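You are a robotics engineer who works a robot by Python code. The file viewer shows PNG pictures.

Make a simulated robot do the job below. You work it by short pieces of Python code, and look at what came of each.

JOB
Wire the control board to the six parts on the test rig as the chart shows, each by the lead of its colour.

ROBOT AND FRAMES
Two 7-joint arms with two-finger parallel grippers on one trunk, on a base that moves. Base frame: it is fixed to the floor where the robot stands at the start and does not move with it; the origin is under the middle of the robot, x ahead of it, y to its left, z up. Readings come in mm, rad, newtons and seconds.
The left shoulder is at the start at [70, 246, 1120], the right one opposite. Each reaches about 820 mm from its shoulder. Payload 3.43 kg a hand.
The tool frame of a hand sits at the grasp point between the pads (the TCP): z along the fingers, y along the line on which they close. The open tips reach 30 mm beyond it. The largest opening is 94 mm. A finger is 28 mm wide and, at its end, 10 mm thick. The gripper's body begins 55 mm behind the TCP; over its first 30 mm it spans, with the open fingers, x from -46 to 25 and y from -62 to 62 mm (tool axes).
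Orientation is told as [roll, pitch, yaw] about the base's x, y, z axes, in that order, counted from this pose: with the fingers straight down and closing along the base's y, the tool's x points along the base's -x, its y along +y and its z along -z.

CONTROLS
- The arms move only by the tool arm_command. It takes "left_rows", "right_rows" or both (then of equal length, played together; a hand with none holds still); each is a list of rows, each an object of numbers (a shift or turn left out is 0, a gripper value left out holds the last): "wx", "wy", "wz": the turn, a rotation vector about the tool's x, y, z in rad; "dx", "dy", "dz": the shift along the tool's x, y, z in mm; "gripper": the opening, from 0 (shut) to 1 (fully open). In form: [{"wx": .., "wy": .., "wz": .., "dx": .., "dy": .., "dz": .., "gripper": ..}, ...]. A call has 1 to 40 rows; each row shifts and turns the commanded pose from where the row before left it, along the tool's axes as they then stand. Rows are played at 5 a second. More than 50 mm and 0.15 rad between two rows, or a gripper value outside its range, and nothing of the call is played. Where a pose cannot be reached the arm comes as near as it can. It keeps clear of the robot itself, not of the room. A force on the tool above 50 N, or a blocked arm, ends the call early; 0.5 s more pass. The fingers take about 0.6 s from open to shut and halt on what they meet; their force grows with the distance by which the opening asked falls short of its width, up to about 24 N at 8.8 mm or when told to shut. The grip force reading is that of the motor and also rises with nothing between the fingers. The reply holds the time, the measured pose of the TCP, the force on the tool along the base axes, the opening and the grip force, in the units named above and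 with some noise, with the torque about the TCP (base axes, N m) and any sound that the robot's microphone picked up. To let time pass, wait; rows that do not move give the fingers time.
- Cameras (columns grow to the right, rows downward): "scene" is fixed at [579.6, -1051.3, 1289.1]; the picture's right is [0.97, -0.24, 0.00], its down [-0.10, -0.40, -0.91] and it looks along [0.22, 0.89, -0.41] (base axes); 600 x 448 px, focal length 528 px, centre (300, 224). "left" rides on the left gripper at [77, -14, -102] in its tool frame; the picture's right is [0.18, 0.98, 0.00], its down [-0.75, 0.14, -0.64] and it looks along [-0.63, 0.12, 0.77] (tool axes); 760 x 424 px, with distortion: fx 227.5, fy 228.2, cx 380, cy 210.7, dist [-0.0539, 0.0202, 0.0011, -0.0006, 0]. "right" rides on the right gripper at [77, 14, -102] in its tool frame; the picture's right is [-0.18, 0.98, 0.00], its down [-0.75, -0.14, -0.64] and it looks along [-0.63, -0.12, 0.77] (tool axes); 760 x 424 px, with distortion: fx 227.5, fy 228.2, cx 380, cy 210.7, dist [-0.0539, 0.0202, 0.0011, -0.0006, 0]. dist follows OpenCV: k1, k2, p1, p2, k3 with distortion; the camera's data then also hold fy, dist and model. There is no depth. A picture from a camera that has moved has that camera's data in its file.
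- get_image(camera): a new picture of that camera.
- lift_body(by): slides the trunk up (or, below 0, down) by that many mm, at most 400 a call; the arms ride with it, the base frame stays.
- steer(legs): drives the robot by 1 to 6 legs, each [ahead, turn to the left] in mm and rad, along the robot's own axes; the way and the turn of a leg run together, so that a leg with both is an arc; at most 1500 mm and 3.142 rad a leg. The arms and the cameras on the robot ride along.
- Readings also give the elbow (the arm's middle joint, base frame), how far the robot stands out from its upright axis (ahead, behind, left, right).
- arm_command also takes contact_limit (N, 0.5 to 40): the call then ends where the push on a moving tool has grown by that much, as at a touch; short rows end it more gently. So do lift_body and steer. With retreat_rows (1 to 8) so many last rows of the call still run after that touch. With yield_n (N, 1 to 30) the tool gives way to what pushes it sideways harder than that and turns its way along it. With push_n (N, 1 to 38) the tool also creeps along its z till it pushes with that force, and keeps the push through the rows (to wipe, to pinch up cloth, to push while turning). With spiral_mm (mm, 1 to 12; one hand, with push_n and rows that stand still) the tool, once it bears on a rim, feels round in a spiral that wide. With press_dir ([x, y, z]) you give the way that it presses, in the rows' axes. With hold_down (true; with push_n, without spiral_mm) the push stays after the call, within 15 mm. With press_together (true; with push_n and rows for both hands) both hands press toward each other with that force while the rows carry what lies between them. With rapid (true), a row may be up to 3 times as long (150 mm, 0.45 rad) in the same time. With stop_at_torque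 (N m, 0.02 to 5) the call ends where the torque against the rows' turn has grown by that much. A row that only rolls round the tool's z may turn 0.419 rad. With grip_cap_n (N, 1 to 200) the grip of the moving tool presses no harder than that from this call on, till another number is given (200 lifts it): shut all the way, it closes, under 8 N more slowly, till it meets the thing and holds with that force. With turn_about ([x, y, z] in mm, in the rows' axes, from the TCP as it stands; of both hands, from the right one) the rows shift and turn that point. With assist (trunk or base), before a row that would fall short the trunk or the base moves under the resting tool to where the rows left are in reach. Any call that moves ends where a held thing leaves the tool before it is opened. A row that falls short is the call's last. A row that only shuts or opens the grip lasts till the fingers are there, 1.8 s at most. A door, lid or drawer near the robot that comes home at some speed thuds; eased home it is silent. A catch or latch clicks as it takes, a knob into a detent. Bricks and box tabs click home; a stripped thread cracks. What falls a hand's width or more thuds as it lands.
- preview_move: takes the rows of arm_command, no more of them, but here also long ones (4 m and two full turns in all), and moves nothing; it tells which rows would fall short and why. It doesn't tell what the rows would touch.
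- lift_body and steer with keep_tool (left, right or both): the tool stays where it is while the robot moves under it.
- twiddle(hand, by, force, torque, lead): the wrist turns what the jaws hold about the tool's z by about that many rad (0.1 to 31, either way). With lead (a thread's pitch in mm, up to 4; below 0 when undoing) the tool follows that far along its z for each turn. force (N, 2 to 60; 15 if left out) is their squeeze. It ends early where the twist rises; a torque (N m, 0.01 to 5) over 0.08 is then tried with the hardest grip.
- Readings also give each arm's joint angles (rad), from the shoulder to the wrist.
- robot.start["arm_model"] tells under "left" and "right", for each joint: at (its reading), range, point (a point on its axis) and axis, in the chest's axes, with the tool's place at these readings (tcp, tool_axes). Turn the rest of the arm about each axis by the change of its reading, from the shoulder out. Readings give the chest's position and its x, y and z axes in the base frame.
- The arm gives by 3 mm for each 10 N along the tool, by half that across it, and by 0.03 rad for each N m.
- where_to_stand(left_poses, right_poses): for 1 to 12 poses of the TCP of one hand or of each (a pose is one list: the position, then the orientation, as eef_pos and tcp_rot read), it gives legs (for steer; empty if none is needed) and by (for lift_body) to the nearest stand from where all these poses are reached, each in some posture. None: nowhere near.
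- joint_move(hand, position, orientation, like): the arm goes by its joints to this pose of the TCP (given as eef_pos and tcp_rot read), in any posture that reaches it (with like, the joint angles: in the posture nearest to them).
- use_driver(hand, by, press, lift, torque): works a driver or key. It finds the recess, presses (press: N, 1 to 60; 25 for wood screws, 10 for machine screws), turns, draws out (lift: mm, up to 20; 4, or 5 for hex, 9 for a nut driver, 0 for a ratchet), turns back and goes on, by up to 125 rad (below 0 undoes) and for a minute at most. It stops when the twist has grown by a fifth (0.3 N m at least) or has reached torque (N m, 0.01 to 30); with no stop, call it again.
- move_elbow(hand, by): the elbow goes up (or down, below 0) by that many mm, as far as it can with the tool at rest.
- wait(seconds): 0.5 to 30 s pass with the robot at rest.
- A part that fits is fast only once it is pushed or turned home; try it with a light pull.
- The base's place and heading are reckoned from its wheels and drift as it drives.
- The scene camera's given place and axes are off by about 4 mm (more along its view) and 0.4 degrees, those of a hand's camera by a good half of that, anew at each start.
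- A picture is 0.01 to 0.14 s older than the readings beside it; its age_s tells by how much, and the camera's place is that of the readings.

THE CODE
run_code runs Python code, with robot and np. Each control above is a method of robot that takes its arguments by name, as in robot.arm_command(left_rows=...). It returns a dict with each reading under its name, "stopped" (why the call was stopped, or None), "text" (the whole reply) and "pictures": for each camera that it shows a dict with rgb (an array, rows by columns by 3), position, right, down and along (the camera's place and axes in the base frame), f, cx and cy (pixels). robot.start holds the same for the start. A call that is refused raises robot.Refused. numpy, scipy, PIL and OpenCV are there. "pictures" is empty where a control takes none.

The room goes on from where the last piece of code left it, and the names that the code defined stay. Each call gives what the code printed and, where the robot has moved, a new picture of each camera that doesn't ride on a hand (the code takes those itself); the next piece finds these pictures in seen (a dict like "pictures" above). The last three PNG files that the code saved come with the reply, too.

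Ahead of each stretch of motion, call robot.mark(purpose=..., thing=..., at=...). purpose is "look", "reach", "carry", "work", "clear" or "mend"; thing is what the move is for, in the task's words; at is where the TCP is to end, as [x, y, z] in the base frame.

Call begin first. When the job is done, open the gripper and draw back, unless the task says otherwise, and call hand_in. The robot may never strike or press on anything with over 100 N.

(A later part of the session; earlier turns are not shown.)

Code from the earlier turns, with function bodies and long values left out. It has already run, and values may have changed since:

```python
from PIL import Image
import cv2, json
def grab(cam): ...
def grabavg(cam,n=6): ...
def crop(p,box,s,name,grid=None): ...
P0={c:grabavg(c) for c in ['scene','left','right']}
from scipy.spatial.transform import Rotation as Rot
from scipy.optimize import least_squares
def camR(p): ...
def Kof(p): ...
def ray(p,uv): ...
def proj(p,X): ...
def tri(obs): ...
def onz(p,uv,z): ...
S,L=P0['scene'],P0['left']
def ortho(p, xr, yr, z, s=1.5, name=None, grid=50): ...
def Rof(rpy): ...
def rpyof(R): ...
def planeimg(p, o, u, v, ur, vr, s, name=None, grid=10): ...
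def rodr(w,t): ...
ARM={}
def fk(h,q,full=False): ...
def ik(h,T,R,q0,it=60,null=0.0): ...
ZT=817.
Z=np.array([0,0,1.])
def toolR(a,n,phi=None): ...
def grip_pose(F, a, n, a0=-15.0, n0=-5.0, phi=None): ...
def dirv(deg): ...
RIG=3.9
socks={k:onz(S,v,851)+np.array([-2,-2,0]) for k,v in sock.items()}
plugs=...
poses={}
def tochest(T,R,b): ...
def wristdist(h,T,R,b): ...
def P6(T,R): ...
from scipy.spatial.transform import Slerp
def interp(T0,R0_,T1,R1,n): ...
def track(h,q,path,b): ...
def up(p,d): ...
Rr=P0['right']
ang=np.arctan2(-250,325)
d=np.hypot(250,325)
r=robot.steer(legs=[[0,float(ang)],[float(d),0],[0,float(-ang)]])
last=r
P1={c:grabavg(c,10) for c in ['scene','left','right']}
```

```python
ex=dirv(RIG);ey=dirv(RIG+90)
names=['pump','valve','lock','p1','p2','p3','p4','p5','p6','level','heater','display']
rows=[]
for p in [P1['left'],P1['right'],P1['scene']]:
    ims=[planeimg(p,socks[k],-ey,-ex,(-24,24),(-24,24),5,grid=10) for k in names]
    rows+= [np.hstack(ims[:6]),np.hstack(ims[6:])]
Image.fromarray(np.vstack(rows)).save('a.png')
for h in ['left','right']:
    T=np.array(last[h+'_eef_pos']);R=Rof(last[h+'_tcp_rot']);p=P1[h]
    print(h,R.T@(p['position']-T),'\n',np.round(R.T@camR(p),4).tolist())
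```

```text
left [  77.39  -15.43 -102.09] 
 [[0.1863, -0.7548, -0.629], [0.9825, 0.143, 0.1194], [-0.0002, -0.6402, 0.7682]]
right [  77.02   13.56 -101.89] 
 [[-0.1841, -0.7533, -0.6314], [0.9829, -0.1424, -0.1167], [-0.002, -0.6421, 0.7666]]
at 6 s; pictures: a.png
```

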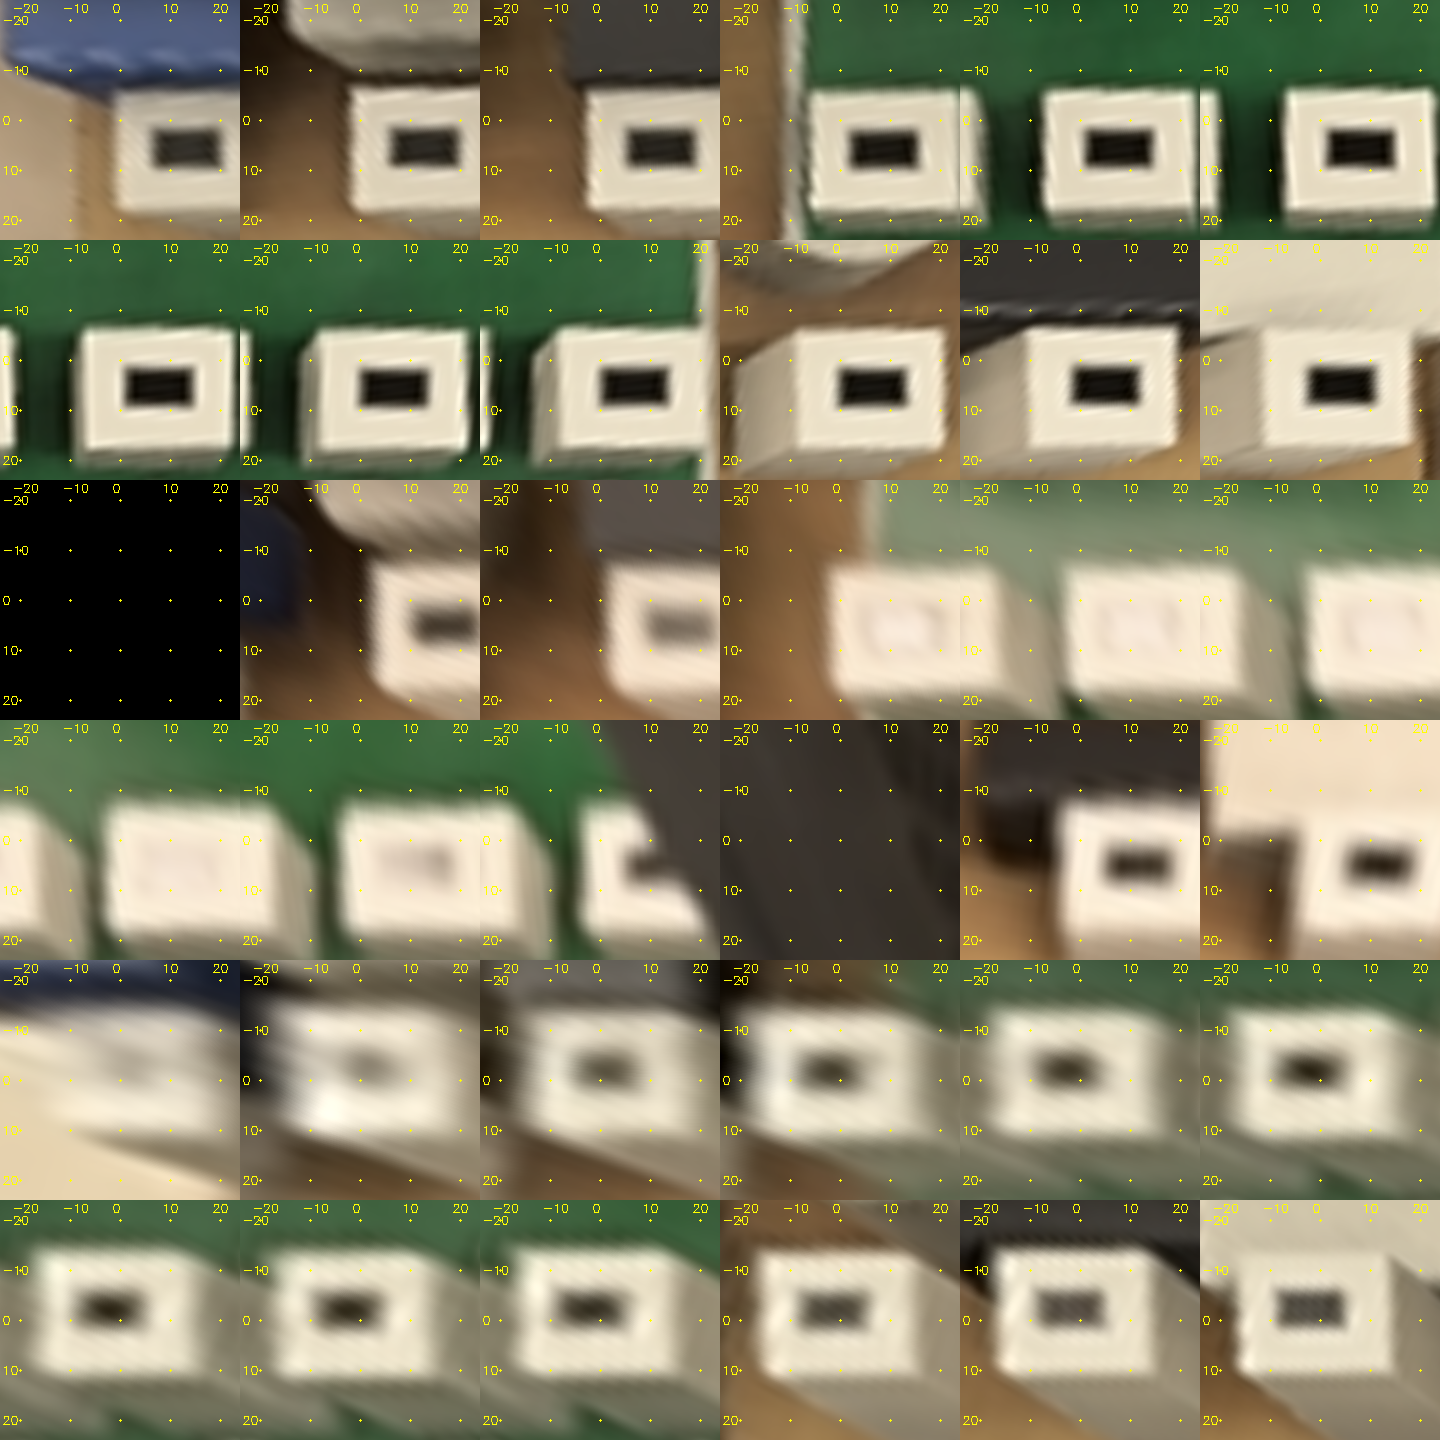

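```python
from scipy.special import erf
def sample(p,X):
    uv=proj(p,X).astype(np.float32)
    g=p['rgb'].astype(np.float32)
    n=len(uv);pad=(-n)%100;uv2=np.vstack([uv,np.zeros((pad,2),np.float32)]).reshape(-1,100,2)
    return cv2.remap(g,uv2[...,0],uv2[...,1],cv2.INTER_CUBIC).reshape(-1,3)[:n],uv
def findslot(p,c,search=0,ex_=None):
    e1=ex if ex_ is None else ex_; e2=np.cross(Z,e1); c=np.array(c,float)
    if search:
        s=2;a=planeimg(p,c,e2,e1,(-search-14,search+14),(-search-11,search+11),s,grid=0).mean(2).astype(np.float32)
        t=np.ones((22*s,28*s),np.float32);t[7*s:15*s,7*s:21*s]=0;t=cv2.GaussianBlur(t,(0,0),2)
        m=cv2.matchTemplate(a,t,cv2.TM_CCOEFF_NORMED);j,i=np.unravel_index(m.argmax(),m.shape)
        c=c+e2*(i/s-search)+e1*(j/s-search)
        if m.max()<.75: return None
    for it in range(2):
        U,V=np.meshgrid(np.arange(-11,11.1,.5),np.arange(-8,8.1,.5));U=U.ravel();V=V.ravel()
        col,uv=sample(p,c+U[:,None]*e2+V[:,None]*e1);g=col.mean(1)
        if uv.min()<1 or uv[:,0].max()>p['rgb'].shape[1]-2 or uv[:,1].max()>p['rgb'].shape[0]-2: return None
        def f(x):
            u=U-x[0];v=V-x[1]
            return x[6]-x[7]*.25*(erf((u+x[2])/x[4])-erf((u-x[2])/x[4]))*(erf((v+x[3])/x[5])-erf((v-x[3])/x[5]))-g
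        r=least_squares(f,[0,0,7,4,1.5,1.5,g.max(),g.max()-g.min()]);x=r.x
        c=c+x[0]*e2+x[1]*e1
    return dict(c=c,uv=proj(p,c)[0],w=2*x[2],h=2*x[3],con=x[7],rms=np.sqrt(np.mean(r.fun**2)))
for nm,p in [('L1',P1['left']),('R1',P1['right']),('S',P0['scene']),('L0',P0['left']),('R0',P0['right'])]:
    for k in names:
        f=findslot(p,socks[k]+(np.array([-5,-10,0]) if nm in('L1','R1') else 0),7)
        if f: print(nm,k,f['c'],f['uv'],'%.1f %.1f con %.0f rms %.1f'%(f['w'],f['h'],f['con'],f['rms']))
ims=[]
for p,k in [(P1['right'],'u2'),(P1['right'],'u1'),(P1['right'],'o2'),(P1['left'],'r2'),(P1['left'],'r1'),(P1['right'],'b2')]:
    c,d=plugs[k];a=dirv(d);ims.append(planeimg(p,np.r_[c,829]+np.array([-5,-8,0]),a,np.cross(a,Z),(-30,34),(-25,25),7))
Image.fromarray(np.vstack([np.hstack(ims[:3]),np.hstack(ims[3:])])).save('a.png')
```

```text
L1 pump [894.04 185.98 851.  ] [569.07 149.44] 13.6 7.7 con 146 rms 11.5
L1 valve [899.95  98.79 851.  ] [520.5  142.33] 13.7 7.6 con 164 rms 6.0
L1 lock [906.06  11.87 851.  ] [469.01 135.02] 13.7 7.5 con 170 rms 6.6
L1 p1 [911.56 -69.07 851.  ] [418.17 128.03] 13.6 7.4 con 189 rms 5.5
L1 p2 [ 914.47 -112.88  851.  ] [389.57 124.24] 13.5 7.4 con 196 rms 5.6
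L1 p3 [ 917.58 -156.71  851.  ] [360.31 120.66] 13.4 7.4 con 200 rms 6.6
L1 p4 [ 920.57 -200.6   851.  ] [330.52 117.07] 13.5 7.4 con 201 rms 6.3
L1 p5 [ 923.58 -244.31  851.  ] [300.46 113.61] 13.6 7.4 con 202 rms 5.1
L1 p6 [ 926.62 -288.08  851.  ] [270.07 110.23] 13.5 7.3 con 201 rms 5.3
L1 level [ 932.11 -368.56  851.  ] [213.36 103.97] 13.5 7.3 con 204 rms 5.6
L1 heater [ 938.11 -454.98  851.  ] [149.88  96.57] 13.4 7.4 con 208 rms 5.7
L1 display [ 943.96 -541.32  851.  ] [78.35 86.43] 13.4 7.4 con 210 rms 4.8
R1 valve [900.67  94.47 851.  ] [712.96 126.39] 13.7 7.1 con 167 rms 4.6
R1 lock [906.57   8.05 851.  ] [654.99 138.47] 14.1 7.4 con 117 rms 4.8
R1 heater [ 938.55 -461.59  851.  ] [423.2  185.32] 13.5 6.3 con 208 rms 3.6
R1 display [ 944.54 -548.98  851.  ] [385.72 193.  ] 13.1 6.4 con 226 rms 4.1
S valve [907.   110.64 851.  ] [317.1  184.04] 0.9 7.6 con 1802 rms 7.9
S lock [912.69  23.3  851.  ] [329.71 196.57] 12.3 7.3 con 157 rms 4.5
S p1 [918.38 -58.21 851.  ] [343.17 209.76] 12.0 7.4 con 184 rms 6.3
S p2 [ 921.37 -102.1   851.  ] [351.1  217.57] 11.8 7.1 con 186 rms 4.9
S p3 [ 924.48 -146.26  851.  ] [359.72 226.  ] 12.6 6.7 con 201 rms 5.3
S p4 [ 927.38 -190.39  851.  ] [368.88 235.07] 12.4 6.9 con 193 rms 5.1
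S p5 [ 930.51 -234.7   851.  ] [378.91 244.89] 12.3 7.1 con 182 rms 5.5
S p6 [ 933.41 -278.85  851.  ] [389.61 255.48] 13.6 6.9 con 180 rms 6.1
S level [ 938.97 -360.31  851.  ] [411.94 277.46] 13.3 7.2 con 151 rms 6.0
S heater [ 944.93 -447.45  851.  ] [440.27 305.33] 13.4 7.2 con 143 rms 5.0
S display [ 950.85 -534.76  851.  ] [474.63 339.18] 13.4 7.2 con 145 rms 4.4
L0 p5 [ 925.4 -237.4  851. ] [199.63 241.45] 13.6 7.1 con 205 rms 8.2
L0 p6 [ 928.35 -280.95  851.  ] [180.   239.84] 14.0 6.9 con 203 rms 5.6
L0 level [ 933.98 -360.97  851.  ] [143.13 237.01] 13.8 7.8 con 212 rms 6.7
L0 heater [ 940.03 -447.13  851.  ] [101.08 234.08] 13.3 7.8 con 216 rms 7.6
L0 display [ 946.06 -532.94  851.  ] [ 54.53 231.31] 13.5 7.2 con 217 rms 8.1
at 6 s; pictures: a.png
```

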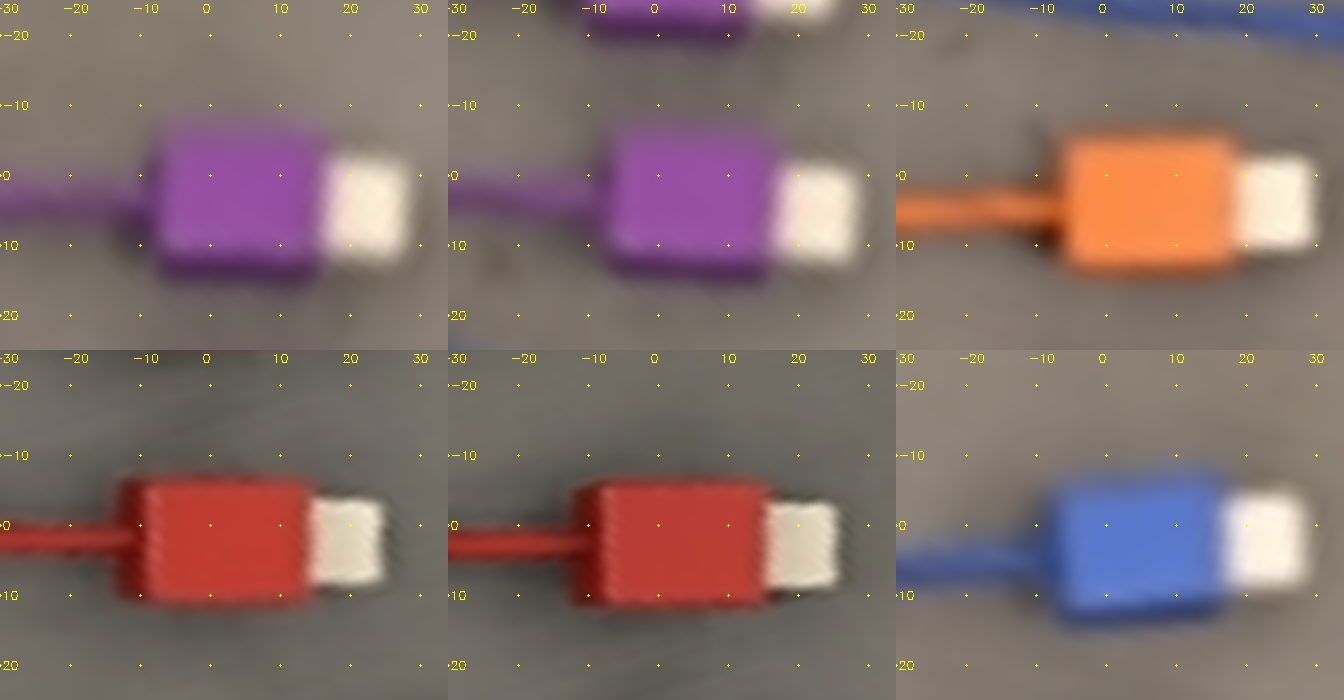

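```python
MOUNT={}
for h,s in (('left',-1),('right',1)):
    al=np.array([-.6304,-s*.1186,.767]);al/=np.linalg.norm(al)
    ri=np.array([-s*.185,.9827,0]);ri-=al*(ri@al);ri/=np.linalg.norm(ri)
    MOUNT[h]=(np.array([77.3,s*14.5,-102.]),np.array([ri,np.cross(al,ri),al]).T)
def toolpose(h,p=None):
    p=p or grab(h);R=camR(p)@MOUNT[h][1].T;return np.array(p['position'])-R@MOUNT[h][0],R
LOG=[]
def show(r,hs=('left','right')):
    global last
    last=r
    print('t',r['time_s'],'stopped:',r['stopped'])
    for h in hs:
        T,R=toolpose(h);Tr=np.array(r[h+'_eef_pos']);Rr_=Rof(r[h+'_tcp_rot'])
        LOG.append((h,R.T@(Tr-T),Rot.from_matrix(R.T@Rr_).as_rotvec()))
        print(h,'T',T,'F',r[h+'_wrist_force'],'M',r[h+'_torque'],'gap',r[h+'_finger_gap'],'grip',r[h+'_finger_force'],'q',np.array(r[h+'_joint angles']))
    std=('time_s','left_','right_','trunk travel','robot x','stands out','chest ')
    for l in r['text'].split('\n'):
        if not l.startswith(std): print('  >',l)
def dense(p0,wps,blend=30.):
    # polyline through the waypoints, corners rounded
    Ts=[p0[0]];Rs=[p0[1]]
    for T,R in wps:
        c=max(np.linalg.norm(T-Ts[-1]),300*Rot.from_matrix(R@Rs[-1].T).magnitude());n=max(1,int(c/1.0))
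        for t,r in interp(Ts[-1],Rs[-1],T,R,n): Ts.append(t);Rs.append(r)
    Ts=np.array(Ts);Q=Rot.from_matrix(np.array(Rs)).as_quat()
    for i in range(1,len(Q)):
        if Q[i]@Q[i-1]<0:Q[i]*=-1
    if blend and len(wps)>1:
        T2=Ts.copy();Q2=Q.copy();N=len(Ts)
        for i in range(N):
            w=int(min(blend,i,N-1-i));T2[i]=Ts[i-w:i+w+1].mean(0);Q2[i]=Q[i-w:i+w+1].mean(0)
        Ts,Q=T2,Q2
    return Ts,Rot.from_quat(Q)
def plan(p0,wps,v=40.,w=.13,n=None,blend=30.,nmin=2):
    Ts,Rs=dense(p0,wps,blend)
    c=np.maximum(np.linalg.norm(np.diff(Ts,axis=0),axis=1)/v,(Rs[1:]*Rs[:-1].inv()).magnitude()/w)+1e-9
    s=np.r_[0,np.cumsum(c)]
    def prof(n):
        k=np.arange(n)+.5;u=np.minimum(1,np.minimum(k,n-k)/2.2);return u
    if n is None:
        n=nmin
        while prof(n).sum()<s[-1]:n+=1
    u=np.cumsum(prof(n));u=u/u[-1]*s[-1]
    sl=Slerp(s,Rs);u=np.clip(u,0,s[-1])
    return [(np.array([np.interp(x,s,Ts[:,j]) for j in range(3)]),sl(x).as_matrix()) for x in u]
def torows(p0,path,g=None):
    rows=[];T,R=p0
    for i,(t,r) in enumerate(path):
        d=R.T@(t-T);w=Rot.from_matrix(R.T@r).as_rotvec()
        row=dict(dx=float(d[0]),dy=float(d[1]),dz=float(d[2]),wx=float(w[0]),wy=float(w[1]),wz=float(w[2]))
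        if g is not None:
            gi=g[i] if isinstance(g,(list,np.ndarray)) else g
            if gi is not None: row['gripper']=float(gi)
        rows.append(row);T,R=t,r
    return rows
def build(moves,v=40.,w=.13,blend=30.,g={}):
    cur={h:toolpose(h) for h in moves}
    n=max(len(plan(cur[h],moves[h],v,w,blend=blend)) for h in moves)
    return {h+'_rows':torows(cur[h],plan(cur[h],moves[h],v,w,n,blend),g.get(h)) for h in moves}
def go(moves,v=40.,w=.13,blend=30.,g={},check=True,**kw):
    rows=build(moves,v,w,blend,g);n=len(list(rows.values())[0]);assert n<=40,n
    if check:
        pv=robot.preview_move(**rows);print('preview:',pv['text'][:400])
        if check=='only':return pv
    r=robot.arm_command(**rows,**kw);print(n,'rows');show(r,list(moves))
    for h in moves:
        T,R=toolpose(h);print(h,'off target',T-moves[h][-1][0],Rot.from_matrix(R@moves[h][-1][1].T).as_rotvec()*1000,'mrad')
    return r
a=dirv(-66);u2c=np.r_[plugs['u2'][0],ZT+6]+np.array([-5,-8,0])+4*dirv(-65)+2.5*np.cross(dirv(-65),Z)
gp=grip_pose(u2c+12*a,a,Z)
parkL=(np.array([790,190,1000.]),toolR(dirv(85),Z))
mv={'right':[up(gp,60)],'left':[parkL]}
pv=go(mv,g={'left':.32,'right':.32},check='only');print(pv)
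```

```text
preview: every row is in reach
{'stopped': None, 'text': 'every row is in reach', 'every row is in reach': '', 'pictures': {}}
at 6 s; pictures: scene
```

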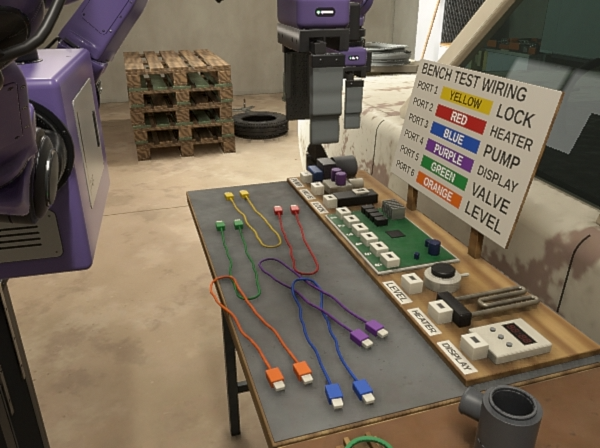

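```python
robot.mark(purpose='reach',thing='purple lead plug',at=[float(x) for x in gp[0]])
r=go(mv,g={'left':.32,'right':.32},check=False)
P2={c:grabavg(c,8) for c in ['left','right']}
for h in ['left','right']:
    crop(P2[h],(0,0,760,424),2,h+'.png',20)
```

```text
19 rows
t 11.0 stopped: None
right T [ 826.67 -433.62  904.59] F [0.1, -0.6, -0.5] M [0.01, -0.03, 0.01] gap 30.0 grip 0.0 q [ 1.8   0.38  1.03  1.81 -1.07 -2.42  0.34]
left T [790.19 188.83 999.42] F [0.0, 0.5, 0.8] M [0.04, -0.01, -0.03] gap 30.1 grip 0.0 q [ 2.64  0.38  0.09  2.01 -1.11 -1.52 -0.28]
  > left joints allow a turn about the tool's z of: [2.967, -3.491]
  > right joints allow a turn about the tool's z of: [3.142, -3.491]
right off target [-1.81  1.21 -2.09] [ 0.56 -1.07  1.39] mrad
left off target [ 0.19 -1.17 -0.58] [1.6  0.84 1.89] mrad
at 11 s; pictures: scene, left.png, right.png
```

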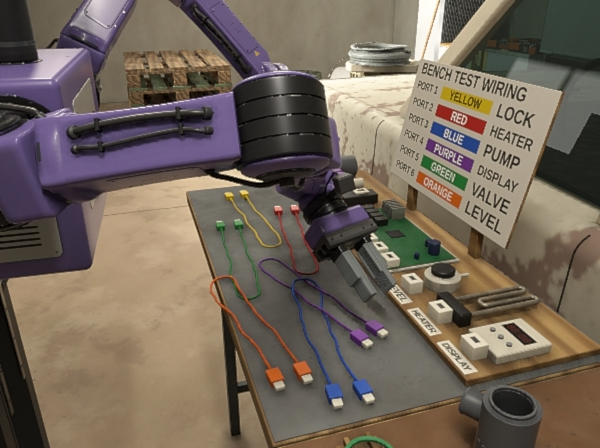

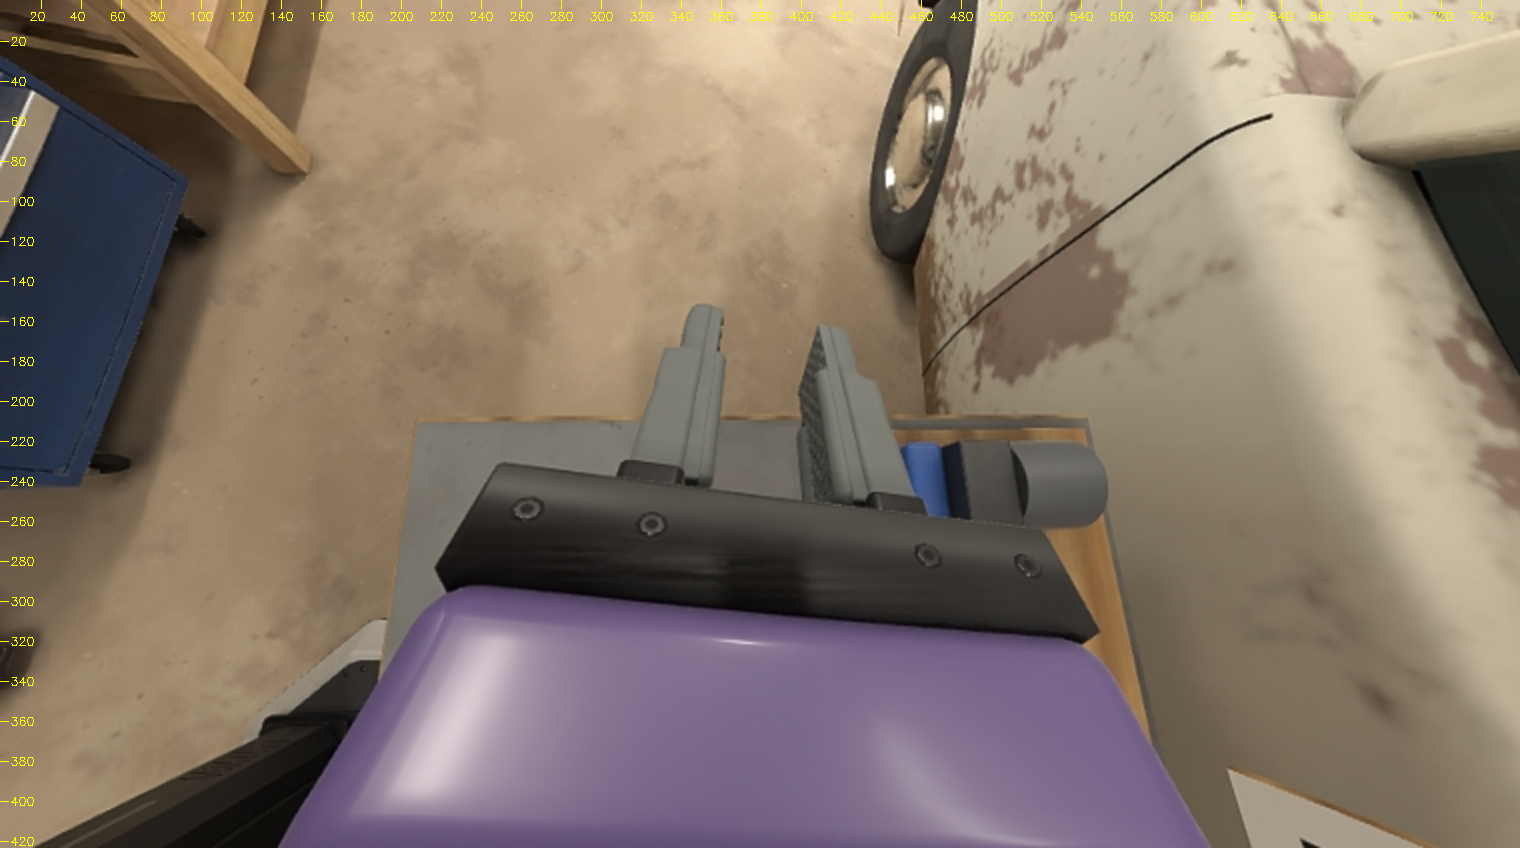

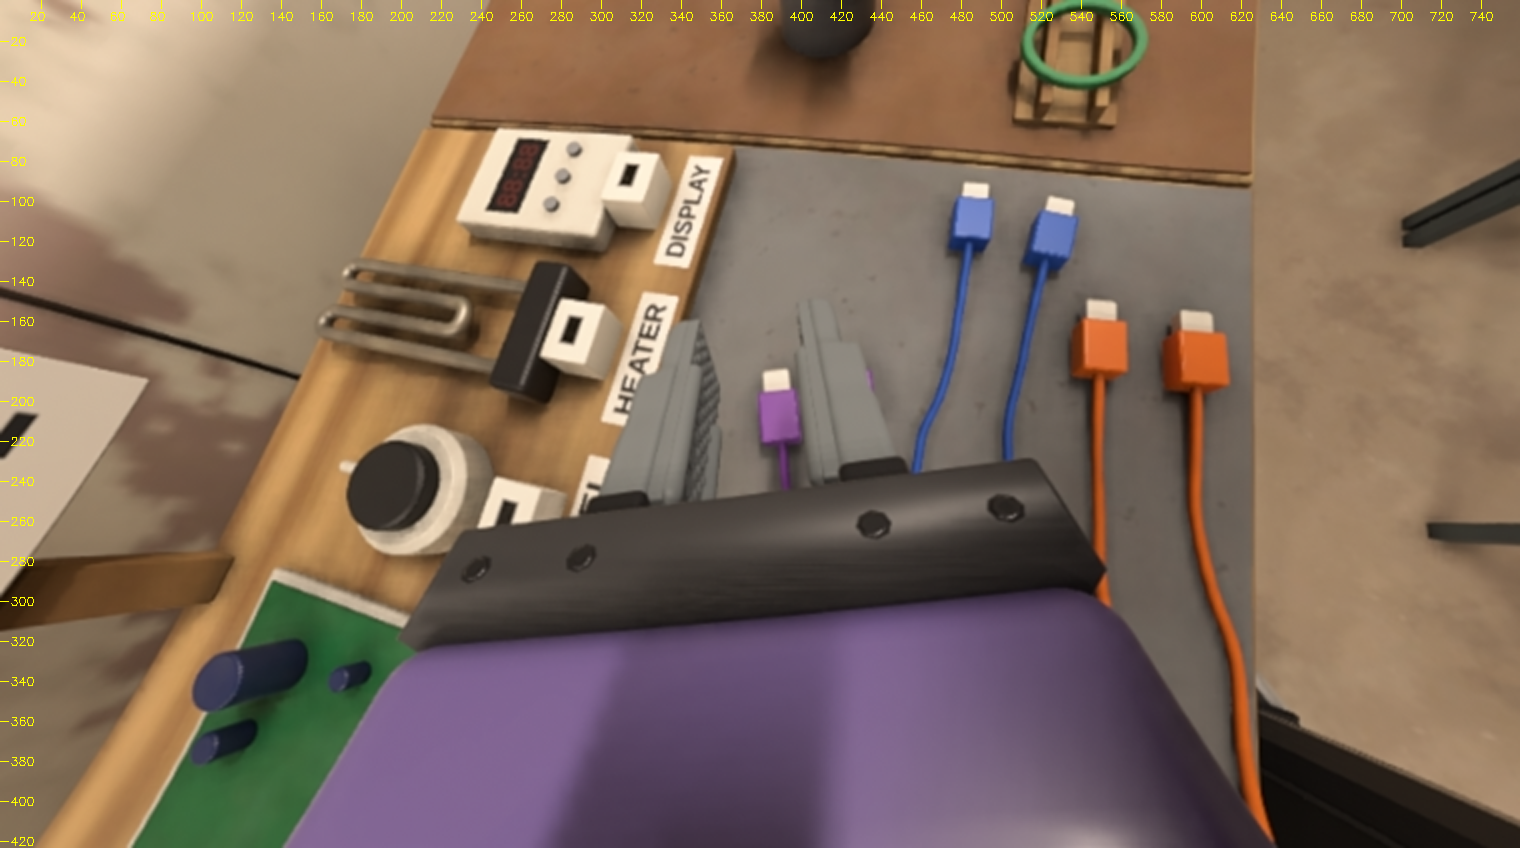

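```python
from scipy.special import ndtr
from scipy.spatial import ConvexHull
DIM=dict(L=24.,W=18.,H=12.,tl=12.,tw=13.,th=7.)
def polycov(poly,px,sig):
    ar=np.sum(poly[:,0]*np.roll(poly[:,1],-1)-np.roll(poly[:,0],-1)*poly[:,1]);sg=1 if ar>0 else -1
    c=np.ones(len(px))
    for i in range(len(poly)):
        a,b=poly[i],poly[(i+1)%len(poly)];e=b-a;l=np.hypot(*e)
        if l<1e-6:continue
        c*=ndtr(sg*(e[0]*(px[:,1]-a[1])-e[1]*(px[:,0]-a[0]))/l/sig)
    return c
FACES=[((0,1,3,2),0,-1),((4,5,7,6),0,1),((0,1,5,4),1,-1),((2,3,7,6),1,1),((0,2,6,4),2,-1),((1,3,7,5),2,1)]
def boxlayers(p,o,B,lo,hi,px,sig):
    V=np.array([[x,y,z] for x in(lo[0],hi[0]) for y in(lo[1],hi[1]) for z in(lo[2],hi[2])]);W=o+V@B.T;uv=proj(p,W)
    cam=B.T@(p['position']-o);ws=[]
    for idx,ax,sg in FACES:
        vis=cam[ax]>hi[ax] if sg>0 else cam[ax]<lo[ax]
        ws.append(polycov(uv[list(idx)],px,sig) if vis else np.zeros(len(px)))
    ws=np.array(ws);tot=ws.sum(0);sil=np.minimum(tot,1)
    return sil,ws/(tot+1e-9)
def plugbasis(p,F,B,px,sig,D=None,cable=True,shadow=True):
    # B columns: a (toward the tongue), b, n ; F: centre of the body's front face
    D=D or DIM
    boxes=[((-D['L'],-D['W']/2,-D['H']/2),(0,D['W']/2,D['H']/2)),((0,-D['tw']/2,-D['th']/2),(D['tl'],D['tw']/2,D['th']/2))]
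    if cable: boxes.append(((-D['L']-14,-1.8,-1.2),(-D['L'],1.8,1.2)))
    ca=(B.T@(p['position']-F))[0]
    order=[2,0,1] if ca>0 else ([1,0,2] if ca<-D['L'] else [1,2,0])
    order=[i for i in order if i<len(boxes)]
    q=(px-px.mean(0))/20;bas=[np.ones(len(px)),q[:,0],q[:,1]]
    if shadow:
        fp=proj(p,F+np.array([[-D['L'],-D['W']/2,-D['H']/2],[D['tl']*.6,-D['W']/2,-D['H']/2],[D['tl']*.6,D['W']/2,-D['H']/2],[-D['L'],D['W']/2,-D['H']/2]])@B.T)
        sc=np.linalg.norm(fp[1]-fp[2])/D['W'];bas+=[polycov(fp,px,3*sc+.5)]
    bas=np.array(bas)
    for i in order:
        sil,ws=boxlayers(p,F,B,*boxes[i],px,sig);bas=np.vstack([bas*(1-sil),ws*sil])
    return bas.T
def patchpx(p,F,B,m=3.,back=28.,D=None):
    D=D or DIM
    V=np.array([[x,y,z] for x in(-back,D['tl']+m) for y in(-D['W']/2-m,D['W']/2+m) for z in(-D['H']/2,D['H']/2)])
    uv=proj(p,F+V@B.T);M=np.zeros(p['rgb'].shape[:2],np.uint8);cv2.fillConvexPoly(M,cv2.convexHull(uv.round().astype(np.int32)),1)
    return M
def linres(bas,y):
    c=np.linalg.solve(bas.T@bas+1e-3*np.eye(bas.shape[1]),bas.T@y);return (bas@c-y).ravel()
def Bflat(deg): a=dirv(deg);return np.array([a,np.cross(Z,a),Z]).T
def fitplug(p,F,deg,mask=None,dims=False,vis=None,sig0=.7):
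    F=np.array(F,float);D=dict(DIM)
    for it,sg in enumerate((2.0,sig0,sig0)):
        M=patchpx(p,F,Bflat(deg),m=6 if it==0 else 3,back=30 if it==0 else 28)
        if mask is not None:M&=mask
        yy,xx=np.nonzero(M);px=np.c_[xx,yy].astype(float)
        img=p['rgb'].astype(float)
        if it==0: img=cv2.GaussianBlur(img,(0,0),1.8)
        y=img[yy,xx];keys=['L','W','tl','tw'] if dims and it==2 else []
        def f(x):
            d=dict(D)
            for i,k in enumerate(keys):d[k]+=x[3+i]
            return linres(plugbasis(p,F+np.r_[x[:2],0],Bflat(deg+x[2]),px,sg,d),y)
        r=least_squares(f,np.zeros(3+len(keys)),diff_step=None,loss='soft_l1',f_scale=10,max_nfev=30);x=r.x
        F=F+np.r_[x[:2],0];deg+=x[2]
        for i,k in enumerate(keys):D[k]+=x[3+i]
    out=dict(F=F,deg=deg,rms=np.sqrt(np.mean(r.fun**2)),uv=proj(p,F+Bflat(deg)@np.array([-8,0,5.]))[0],D=D)
    if vis is not None: vis.append(drawplug(p,F,Bflat(deg),D))
    return out
def drawplug(p,F,B,D=None,size=360,half=None):
    D=D or DIM
    c=proj(p,F-6*B[:,0])[0];half=half or int(max(14,p['f']*27/np.linalg.norm(F-p['position'])*1.2));s=size/(2*half)
    A=np.array([[s,0,-s*(c[0]-half)],[0,s,-s*(c[1]-half)]]);im=cv2.warpAffine(p['rgb'],A,(size,size),flags=cv2.INTER_CUBIC)
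    for lo,hi in[((-D['L'],-D['W']/2,-D['H']/2),(0,D['W']/2,D['H']/2)),((0,-D['tw']/2,-D['th']/2),(D['tl'],D['tw']/2,D['th']/2))]:
        V=np.array([[x,y,z] for x in(lo[0],hi[0]) for y in(lo[1],hi[1]) for z in(lo[2],hi[2])]);uv=proj(p,F+V@B.T)@A[:,:2].T+A[:,2]
        cam=B.T@(p['position']-F)
        for idx,ax,sg in FACES:
            if (cam[ax]>hi[ax] if sg>0 else cam[ax]<lo[ax]): cv2.polylines(im,[(uv[list(idx)]*16).round().astype(np.int32)],True,(0,255,255),1,cv2.LINE_AA,4)
    return im
def sheet(ims,name,n=4):
    ims=list(ims)
    while len(ims)%n: ims.append(np.zeros_like(ims[0]))
    Image.fromarray(np.vstack([np.hstack(ims[i:i+n]) for i in range(0,len(ims),n)])).save(name)
views={'L0':P0['left'],'R0':P0['right'],'S':P0['scene'],'L1':P1['left'],'R1':P1['right'],'R2':P2['right']}
want={'R2':['u2','b1','b2','o1','o2'],'R1':['u1','u2','b1','b2','o1','o2','r1','r2'],'L1':['r1','r2'],'S':['u1','u2','b1','b2','o1','o2','r1','r2','y1','y2','g1','g2'],'L0':['u1','u2','y1','y2','r1','r2'],'R0':['y1','y2']}
PF={};vis=[]
for vn,ks in want.items():
    for k in ks:
        c,d=plugs[k];F=np.r_[c,ZT+6]+12*dirv(d)+(np.array([-5,-10,0]) if vn[-1] in'12' else 0)
        f=fitplug(views[vn],F,d,dims=vn in('R2','L1'),vis=vis,sig0=.8 if vn[0]=='R' else .6);PF[vn,k]=f
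        print(vn,k,f['F'],'%.1f rms %.1f'%(f['deg'],f['rms']),{a:round(b,1) for a,b in f['D'].items()} if vn in('R2','L1') else '')
sheet([cv2.resize(v,(240,240)) for v in vis],'a.png',6)
```

```text
R2 u2 [ 839.18 -459.91  823.  ] -68.1 rms 10.1 {'L': np.float64(23.3), 'W': np.float64(16.6), 'H': 12.0, 'tl': np.float64(11.0), 'tw': np.float64(12.4), 'th': 7.0}
R2 b1 [ 734.95 -579.74  823.  ] -92.6 rms 7.5 {'L': np.float64(23.4), 'W': np.float64(16.4), 'H': 12.0, 'tl': np.float64(10.6), 'tw': np.float64(12.0), 'th': 7.0}
R2 b2 [ 773.78 -580.73  823.  ] -84.3 rms 7.0 {'L': np.float64(23.0), 'W': np.float64(16.3), 'H': 12.0, 'tl': np.float64(10.8), 'tw': np.float64(12.1), 'th': 7.0}
R2 o1 [ 671.2  -533.05  823.  ] -81.8 rms 9.1 {'L': np.float64(23.6), 'W': np.float64(17.2), 'H': 12.0, 'tl': np.float64(10.6), 'tw': np.float64(12.2), 'th': 7.0}
R2 o2 [ 708.97 -529.24  823.  ] -82.1 rms 7.5 {'L': np.float64(23.5), 'W': np.float64(17.3), 'H': 12.0, 'tl': np.float64(10.6), 'tw': np.float64(12.2), 'th': 7.0}
R1 u1 [ 810.42 -481.65  823.  ] -70.9 rms 5.7 
R1 u2 [ 840.97 -463.92  823.  ] -68.3 rms 6.1 
R1 b1 [ 735.57 -584.28  823.  ] -94.0 rms 7.1 
R1 b2 [ 774.66 -585.61  823.  ] -85.7 rms 6.6 
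R1 o1 [ 671.3  -536.81  823.  ] -82.2 rms 8.0 
R1 o2 [ 709.38 -533.07  823.  ] -82.5 rms 8.4 
R1 r1 [788.67  31.89 823.  ] 84.9 rms 8.1 
R1 r2 [826.5   27.91 823.  ] 84.5 rms 7.7 
L1 r1 [789.07  37.21 823.  ] 84.3 rms 6.6 {'L': np.float64(23.6), 'W': np.float64(16.9), 'H': 12.0, 'tl': np.float64(11.1), 'tw': np.float64(12.3), 'th': 7.0}
L1 r2 [826.6   33.07 823.  ] 84.7 rms 6.4 {'L': np.float64(23.5), 'W': np.float64(16.7), 'H': 12.0, 'tl': np.float64(11.2), 'tw': np.float64(11.9), 'th': 7.0}
S u1 [ 817.33 -469.45  823.  ] -71.3 rms 10.0 
S u2 [ 847.83 -451.71  823.  ] -68.1 rms 9.6 
S b1 [ 742.52 -572.71  823.  ] -93.5 rms 9.6 
S b2 [ 781.6  -573.74  823.  ] -85.4 rms 9.1 
S o1 [ 678.51 -525.64  823.  ] -82.5 rms 9.3 
S o2 [ 716.43 -521.6   823.  ] -82.6 rms 9.1 
S r1 [794.6   46.71 823.  ] 85.0 rms 8.3 
S r2 [832.25  42.67 823.  ] 85.3 rms 7.5 
S y1 [694.29 162.79 823.  ] 97.8 rms 7.4 
S y2 [732.26 168.29 823.  ] 96.8 rms 8.7 
S g1 [656.88  -7.45 823.  ] 90.9 rms 6.8 
S g2 [695.77  -8.32 823.  ] 90.3 rms 7.0 
L0 u1 [ 813.57 -466.32  823.  ] -69.3 rms 9.8 
L0 u2 [ 843.47 -448.51  823.  ] -67.6 rms 9.0 
L0 y1 [690.4  157.22 823.  ] 98.2 rms 9.9 
L0 y2 [727.73 162.46 823.  ] 98.0 rms 10.6 
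L0 r1 [790.3   42.98 823.  ] 86.4 rms 11.7 
L0 r2 [827.81  39.22 823.  ] 86.1 rms 9.3 
R0 y1 [688.48 152.81 823.  ] 97.6 rms 8.2 
R0 y2 [725.82 157.91 823.  ] 98.9 rms 8.5
at 11 s; pictures: a.png
```

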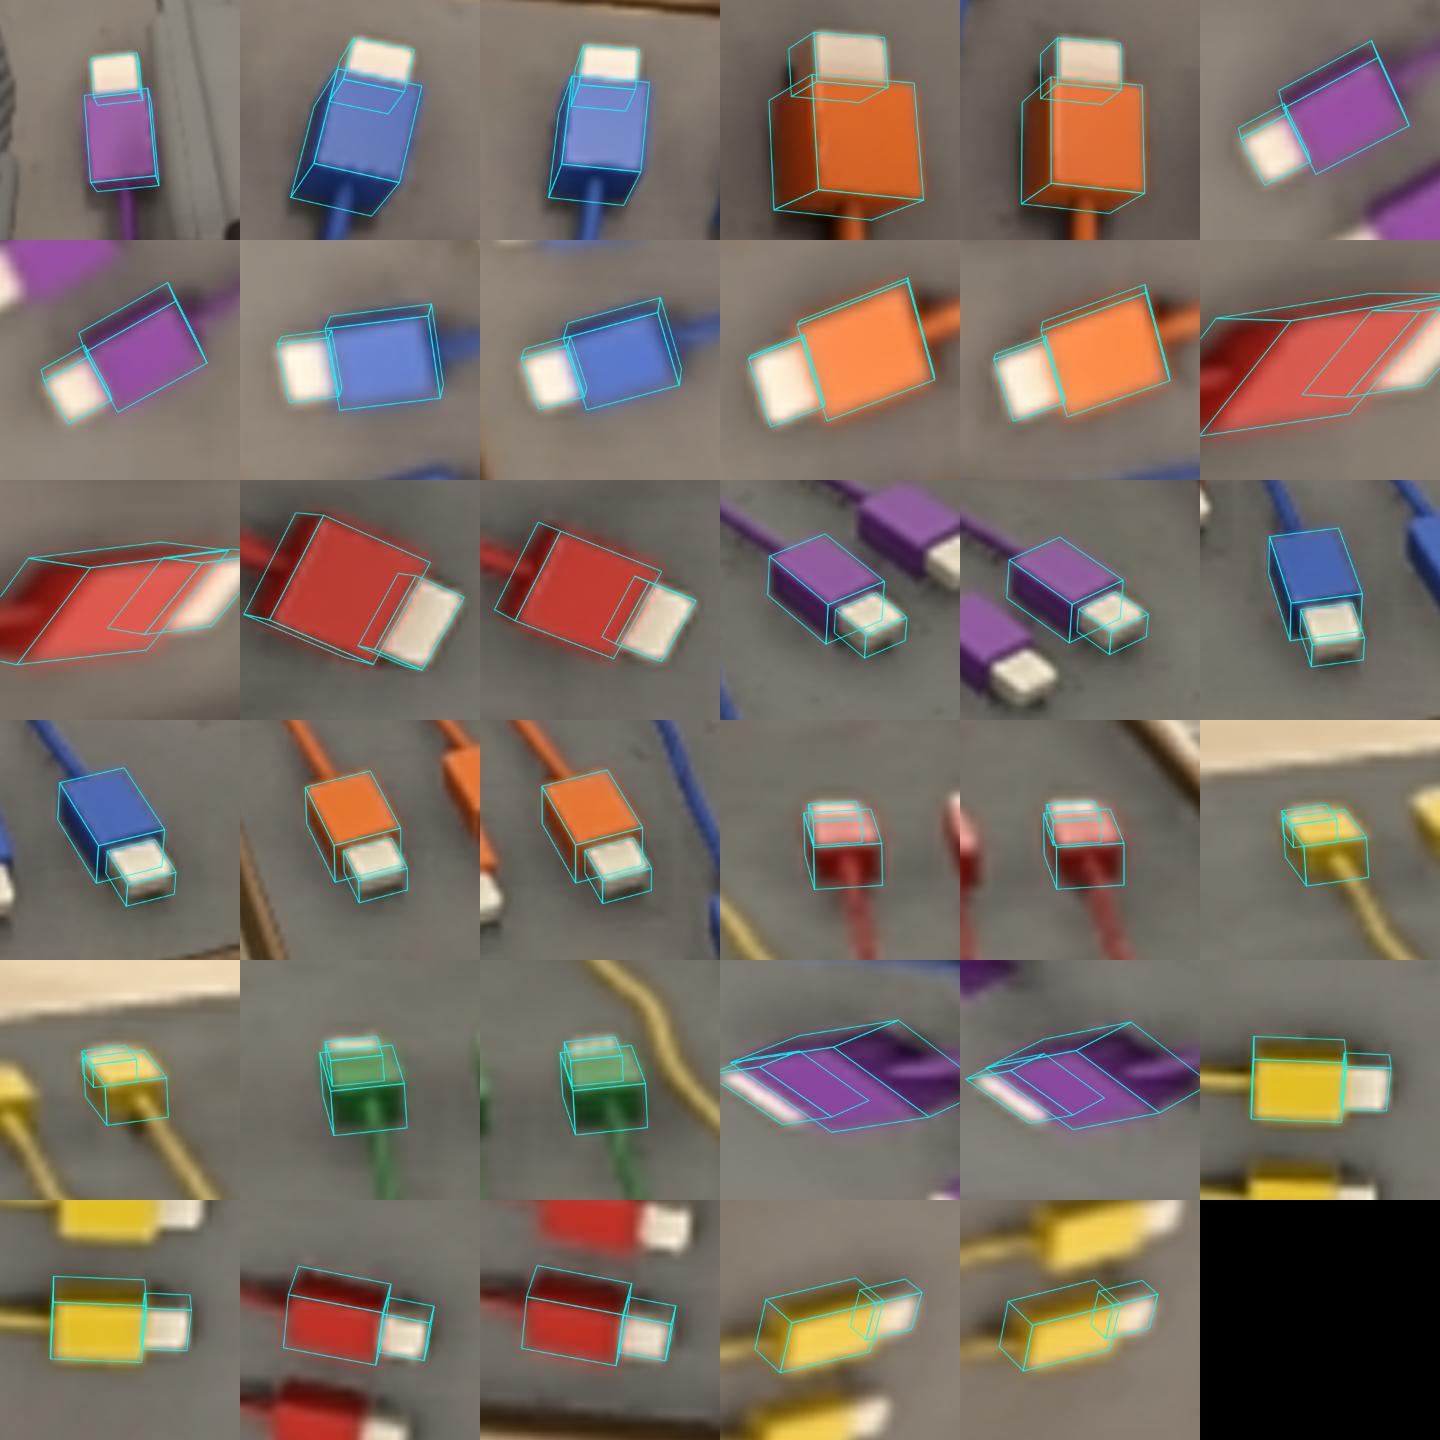

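```python
DIM=dict(L=23.8,W=17.4,H=12.,tl=11.,tw=12.4,th=6.5)
PT=np.array([-8,0,5.])
OBS=[]  # view, point, uv, sigma
for (vn,k),f in list(PF.items()):
    f=fitplug(views[vn],f['F'],f['deg'],sig0=.8 if vn[0]=='R' else .6);PF[vn,k]=f;OBS.append((vn,k,f['uv'],.35))
for vn in views:
    for k in names:
        f=findslot(views[vn],socks[k]+(np.array([-5,-10,0]) if vn[-1] in'12' else 0),7)
        if f and f['w']>11 and f['con']>100 and f['rms']<10: OBS.append((vn,k,f['uv'],.2))
VH={'L0':'left','R0':'right','S':'scene','L1':'left','R1':'right','R2':'right'}
OLD={'L0','R0','S'}
CAL={h:np.zeros(6) for h in('left','right','scene')};FR=np.zeros(3)
def corr(p,c,fr=None):
    R=camR(p);q=dict(p);pos=p['position']+R@c[:3];R=R@Rot.from_rotvec(c[3:]/1000).as_matrix()
    if fr is not None:
        Rz=rodr(Z,fr[2]/1000);o=np.array([850,-200,0.]);pos=Rz@(pos-o)+o+np.r_[fr[:2],0];R=Rz@R
    q.update(position=pos,right=R[:,0],down=R[:,1],along=R[:,2]);return q
def cview(vn): return corr(views[vn],CAL[VH[vn]],FR if vn in OLD else None)
PTS={k:socks[k]+np.array([-5,-10,0]) for k in names}
PTS.update({k:np.r_[plugs[k][0],828]+np.array([-5,-10,0]) for k in plugs})
EXTRA=[]
def BA(verbose=True):
    global FR
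    ks=sorted({o[1] for o in OBS});cams=['left','right','scene']
    x0=np.r_[np.concatenate([CAL[c] for c in cams]),FR,np.concatenate([PTS[k] for k in ks])]
    byv={}
    for o in OBS: byv.setdefault(o[0],[]).append(o)
    def un(x): return {c:x[6*i:6*i+6] for i,c in enumerate(cams)},x[18:21],{k:x[21+3*i:24+3*i] for i,k in enumerate(ks)}
    def f(x,det=False):
        C,fr,P=un(x);res=[];dd={}
        for vn,os_ in byv.items():
            p=corr(views[vn],C[VH[vn]],fr if vn in OLD else None)
            e=proj(p,[P[o[1]] for o in os_])-np.array([o[2] for o in os_]);dd[vn]=e
            res.append((e/np.array([o[3] for o in os_])[:,None]).ravel())
        if det:return dd
        for c in cams[:2]:res.append(C[c]/np.array([1.8,1.8,2.5,3.5,3.5,3.5]))
        res.append(C['scene']/np.array([3,3,6,6,6,6.]));res.append(fr/np.array([15,15,15.]))
        zs=np.array([P[k][2] for k in ks if k in names]);res.append((zs-zs.mean())/.15)
        zp=np.array([P[k][2] for k in ks if k not in names]);res.append((zp-zp.mean())/.3)
        for e in EXTRA:res.append(np.atleast_1d(e(C,P)))
        return np.concatenate(res)
    r=least_squares(f,x0,loss='soft_l1',f_scale=1.5);C,FR,P=un(r.x);CAL.update(C);PTS.update(P)
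    sd=np.sqrt(np.diag(np.linalg.inv(r.jac.T@r.jac)))
    if verbose:
        for i,c in enumerate(cams):print(c,CAL[c],'+-',sd[6*i:6*i+6])
        print('frame',FR);print({vn:round(float(np.sqrt((e**2).mean())),2) for vn,e in f(r.x,True).items()})
        for i,k in enumerate(ks):
            if verbose is True or k in verbose: print(k,PTS[k],sd[21+3*i:24+3*i])
BA()
ims=[]
for h,P_ in [('left',P2),('right',P2)]:
    T,R=toolpose(h,P_[h]);p=corr(P_[h],CAL[h]);ims.append(planeimg(p,T+R[:,0]*14,R[:,1],R[:,2],(-40,40),(-10,45),9,grid=5))
sheet(ims,'a.png',2)
```

```text
left [-0.67 -1.01 -2.16  2.66 -4.01 -1.12] +- [1.06 1.05 1.69 1.91 1.58 1.78]
right [ 0.62 -1.57 -0.09  2.02  1.93  0.36] +- [0.77 0.83 1.6  2.24 1.66 1.83]
scene [-0.75  1.99 -6.6  -1.68 -3.21 -0.27] +- [2.01 1.91 2.42 1.34 2.15 2.26]
frame [-2.94 -5.05 -4.21]
{'R2': 0.06, 'R1': 0.07, 'L1': 0.04, 'S': 0.04, 'L0': 0.14, 'R0': 0.4}
b1 [ 734.14 -575.06  827.38] [0.8  0.71 1.53]
b2 [ 772.14 -576.32  827.4 ] [0.83 0.71 1.54]
display [ 941.59 -546.68  851.07] [1.05 0.73 1.52]
g1 [648.72 -25.99 827.38] [1.5  2.59 1.56]
g2 [687.41 -27.31 827.38] [1.52 2.52 1.56]
heater [ 935.69 -459.55  851.04] [1.07 0.64 1.52]
level [ 929.78 -372.45  851.01] [1.11 0.7  1.53]
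lock [903.73   9.3  851.06] [1.56 1.36 1.53]
o1 [ 668.57 -527.86  827.41] [0.79 0.7  1.53]
o2 [ 706.64 -524.01  827.4 ] [0.79 0.68 1.54]
p1 [909.22 -71.69 851.04] [1.45 1.17 1.53]
p2 [ 912.12 -115.54  851.04] [1.39 1.07 1.53]
p3 [ 915.23 -159.46  851.04] [1.33 0.98 1.53]
p4 [ 918.18 -203.45  851.05] [1.28 0.91 1.53]
p5 [ 921.22 -247.45  851.03] [1.23 0.83 1.53]
p6 [ 924.2  -291.42  851.03] [1.18 0.77 1.53]
r1 [785.88  27.11 827.36] [1.46 1.44 1.55]
r2 [823.57  23.03 827.35] [1.5  1.42 1.55]
u1 [ 806.06 -472.41  827.33] [0.92 0.69 1.54]
u2 [ 836.07 -454.98  827.31] [0.93 0.61 1.54]
valve [897.81  95.93 851.05] [1.7  1.65 1.53]
y1 [687.12 143.04 827.4 ] [1.72 1.91 1.56]
y2 [724.71 147.98 827.4 ] [1.76 1.92 1.56]
at 11 s; pictures: a.png
```

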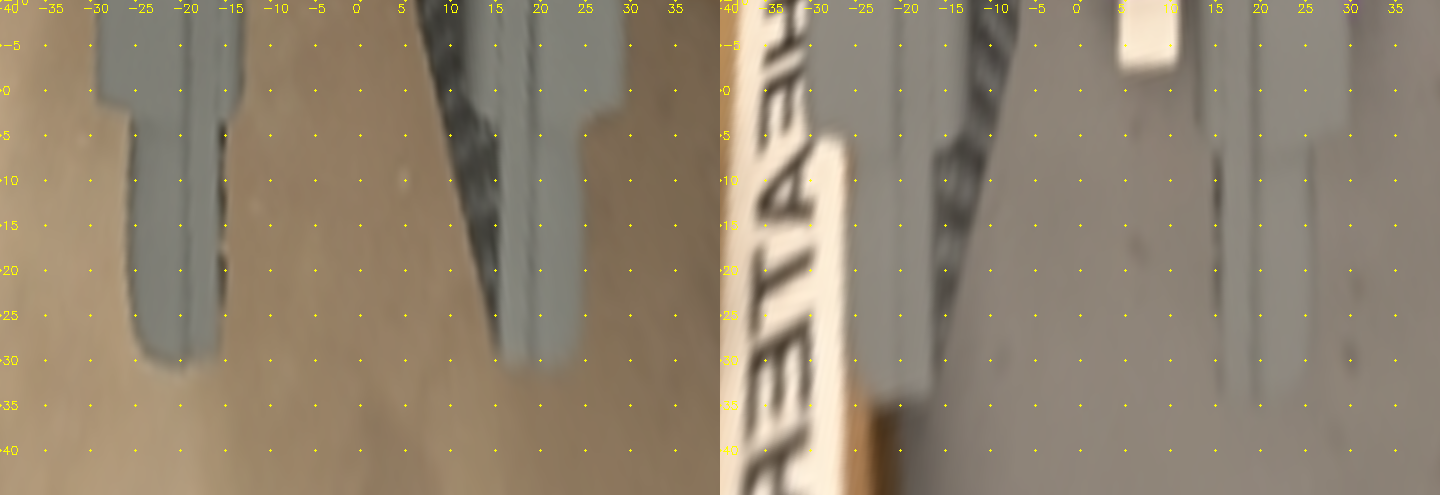

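```python
def gam(p,g=.6): q=dict(p);q['rgb']=(255*(p['rgb']/255.)**g).astype(np.uint8);return q
ims=[crop(gam(P0['left']),(275,135,320,215),8,'t.png',5),crop(gam(P0['left']),(435,160,490,240),8,'t.png',5),crop(gam(P0['right']),(275,160,325,240),8,'t.png',5),crop(gam(P0['right']),(443,133,490,213),8,'t.png',5)]
Image.fromarray(np.hstack(ims)).save('a.png')
ims=[crop(gam(P2['left']),(325,145,445,215),11,'t.png',5),crop(gam(P2['right']),(315,142,435,212),11,'t.png',5)]
Image.fromarray(np.vstack(ims)).save('b.png')
ims=[]
for p,pts in[(P2['left'],[(263,254),(325,261),(464,277),(514,282)]),(P2['right'],[(237,284),(290,278),(436,261),(502,253)])]:
    for x,y in pts: ims.append(crop(gam(p),(x-12,y-12,x+13,y+13),14,'t.png',5))
sheet(ims,'c.png',4)
```

```text
at 11 s; pictures: b.png, t.png, c.png
```

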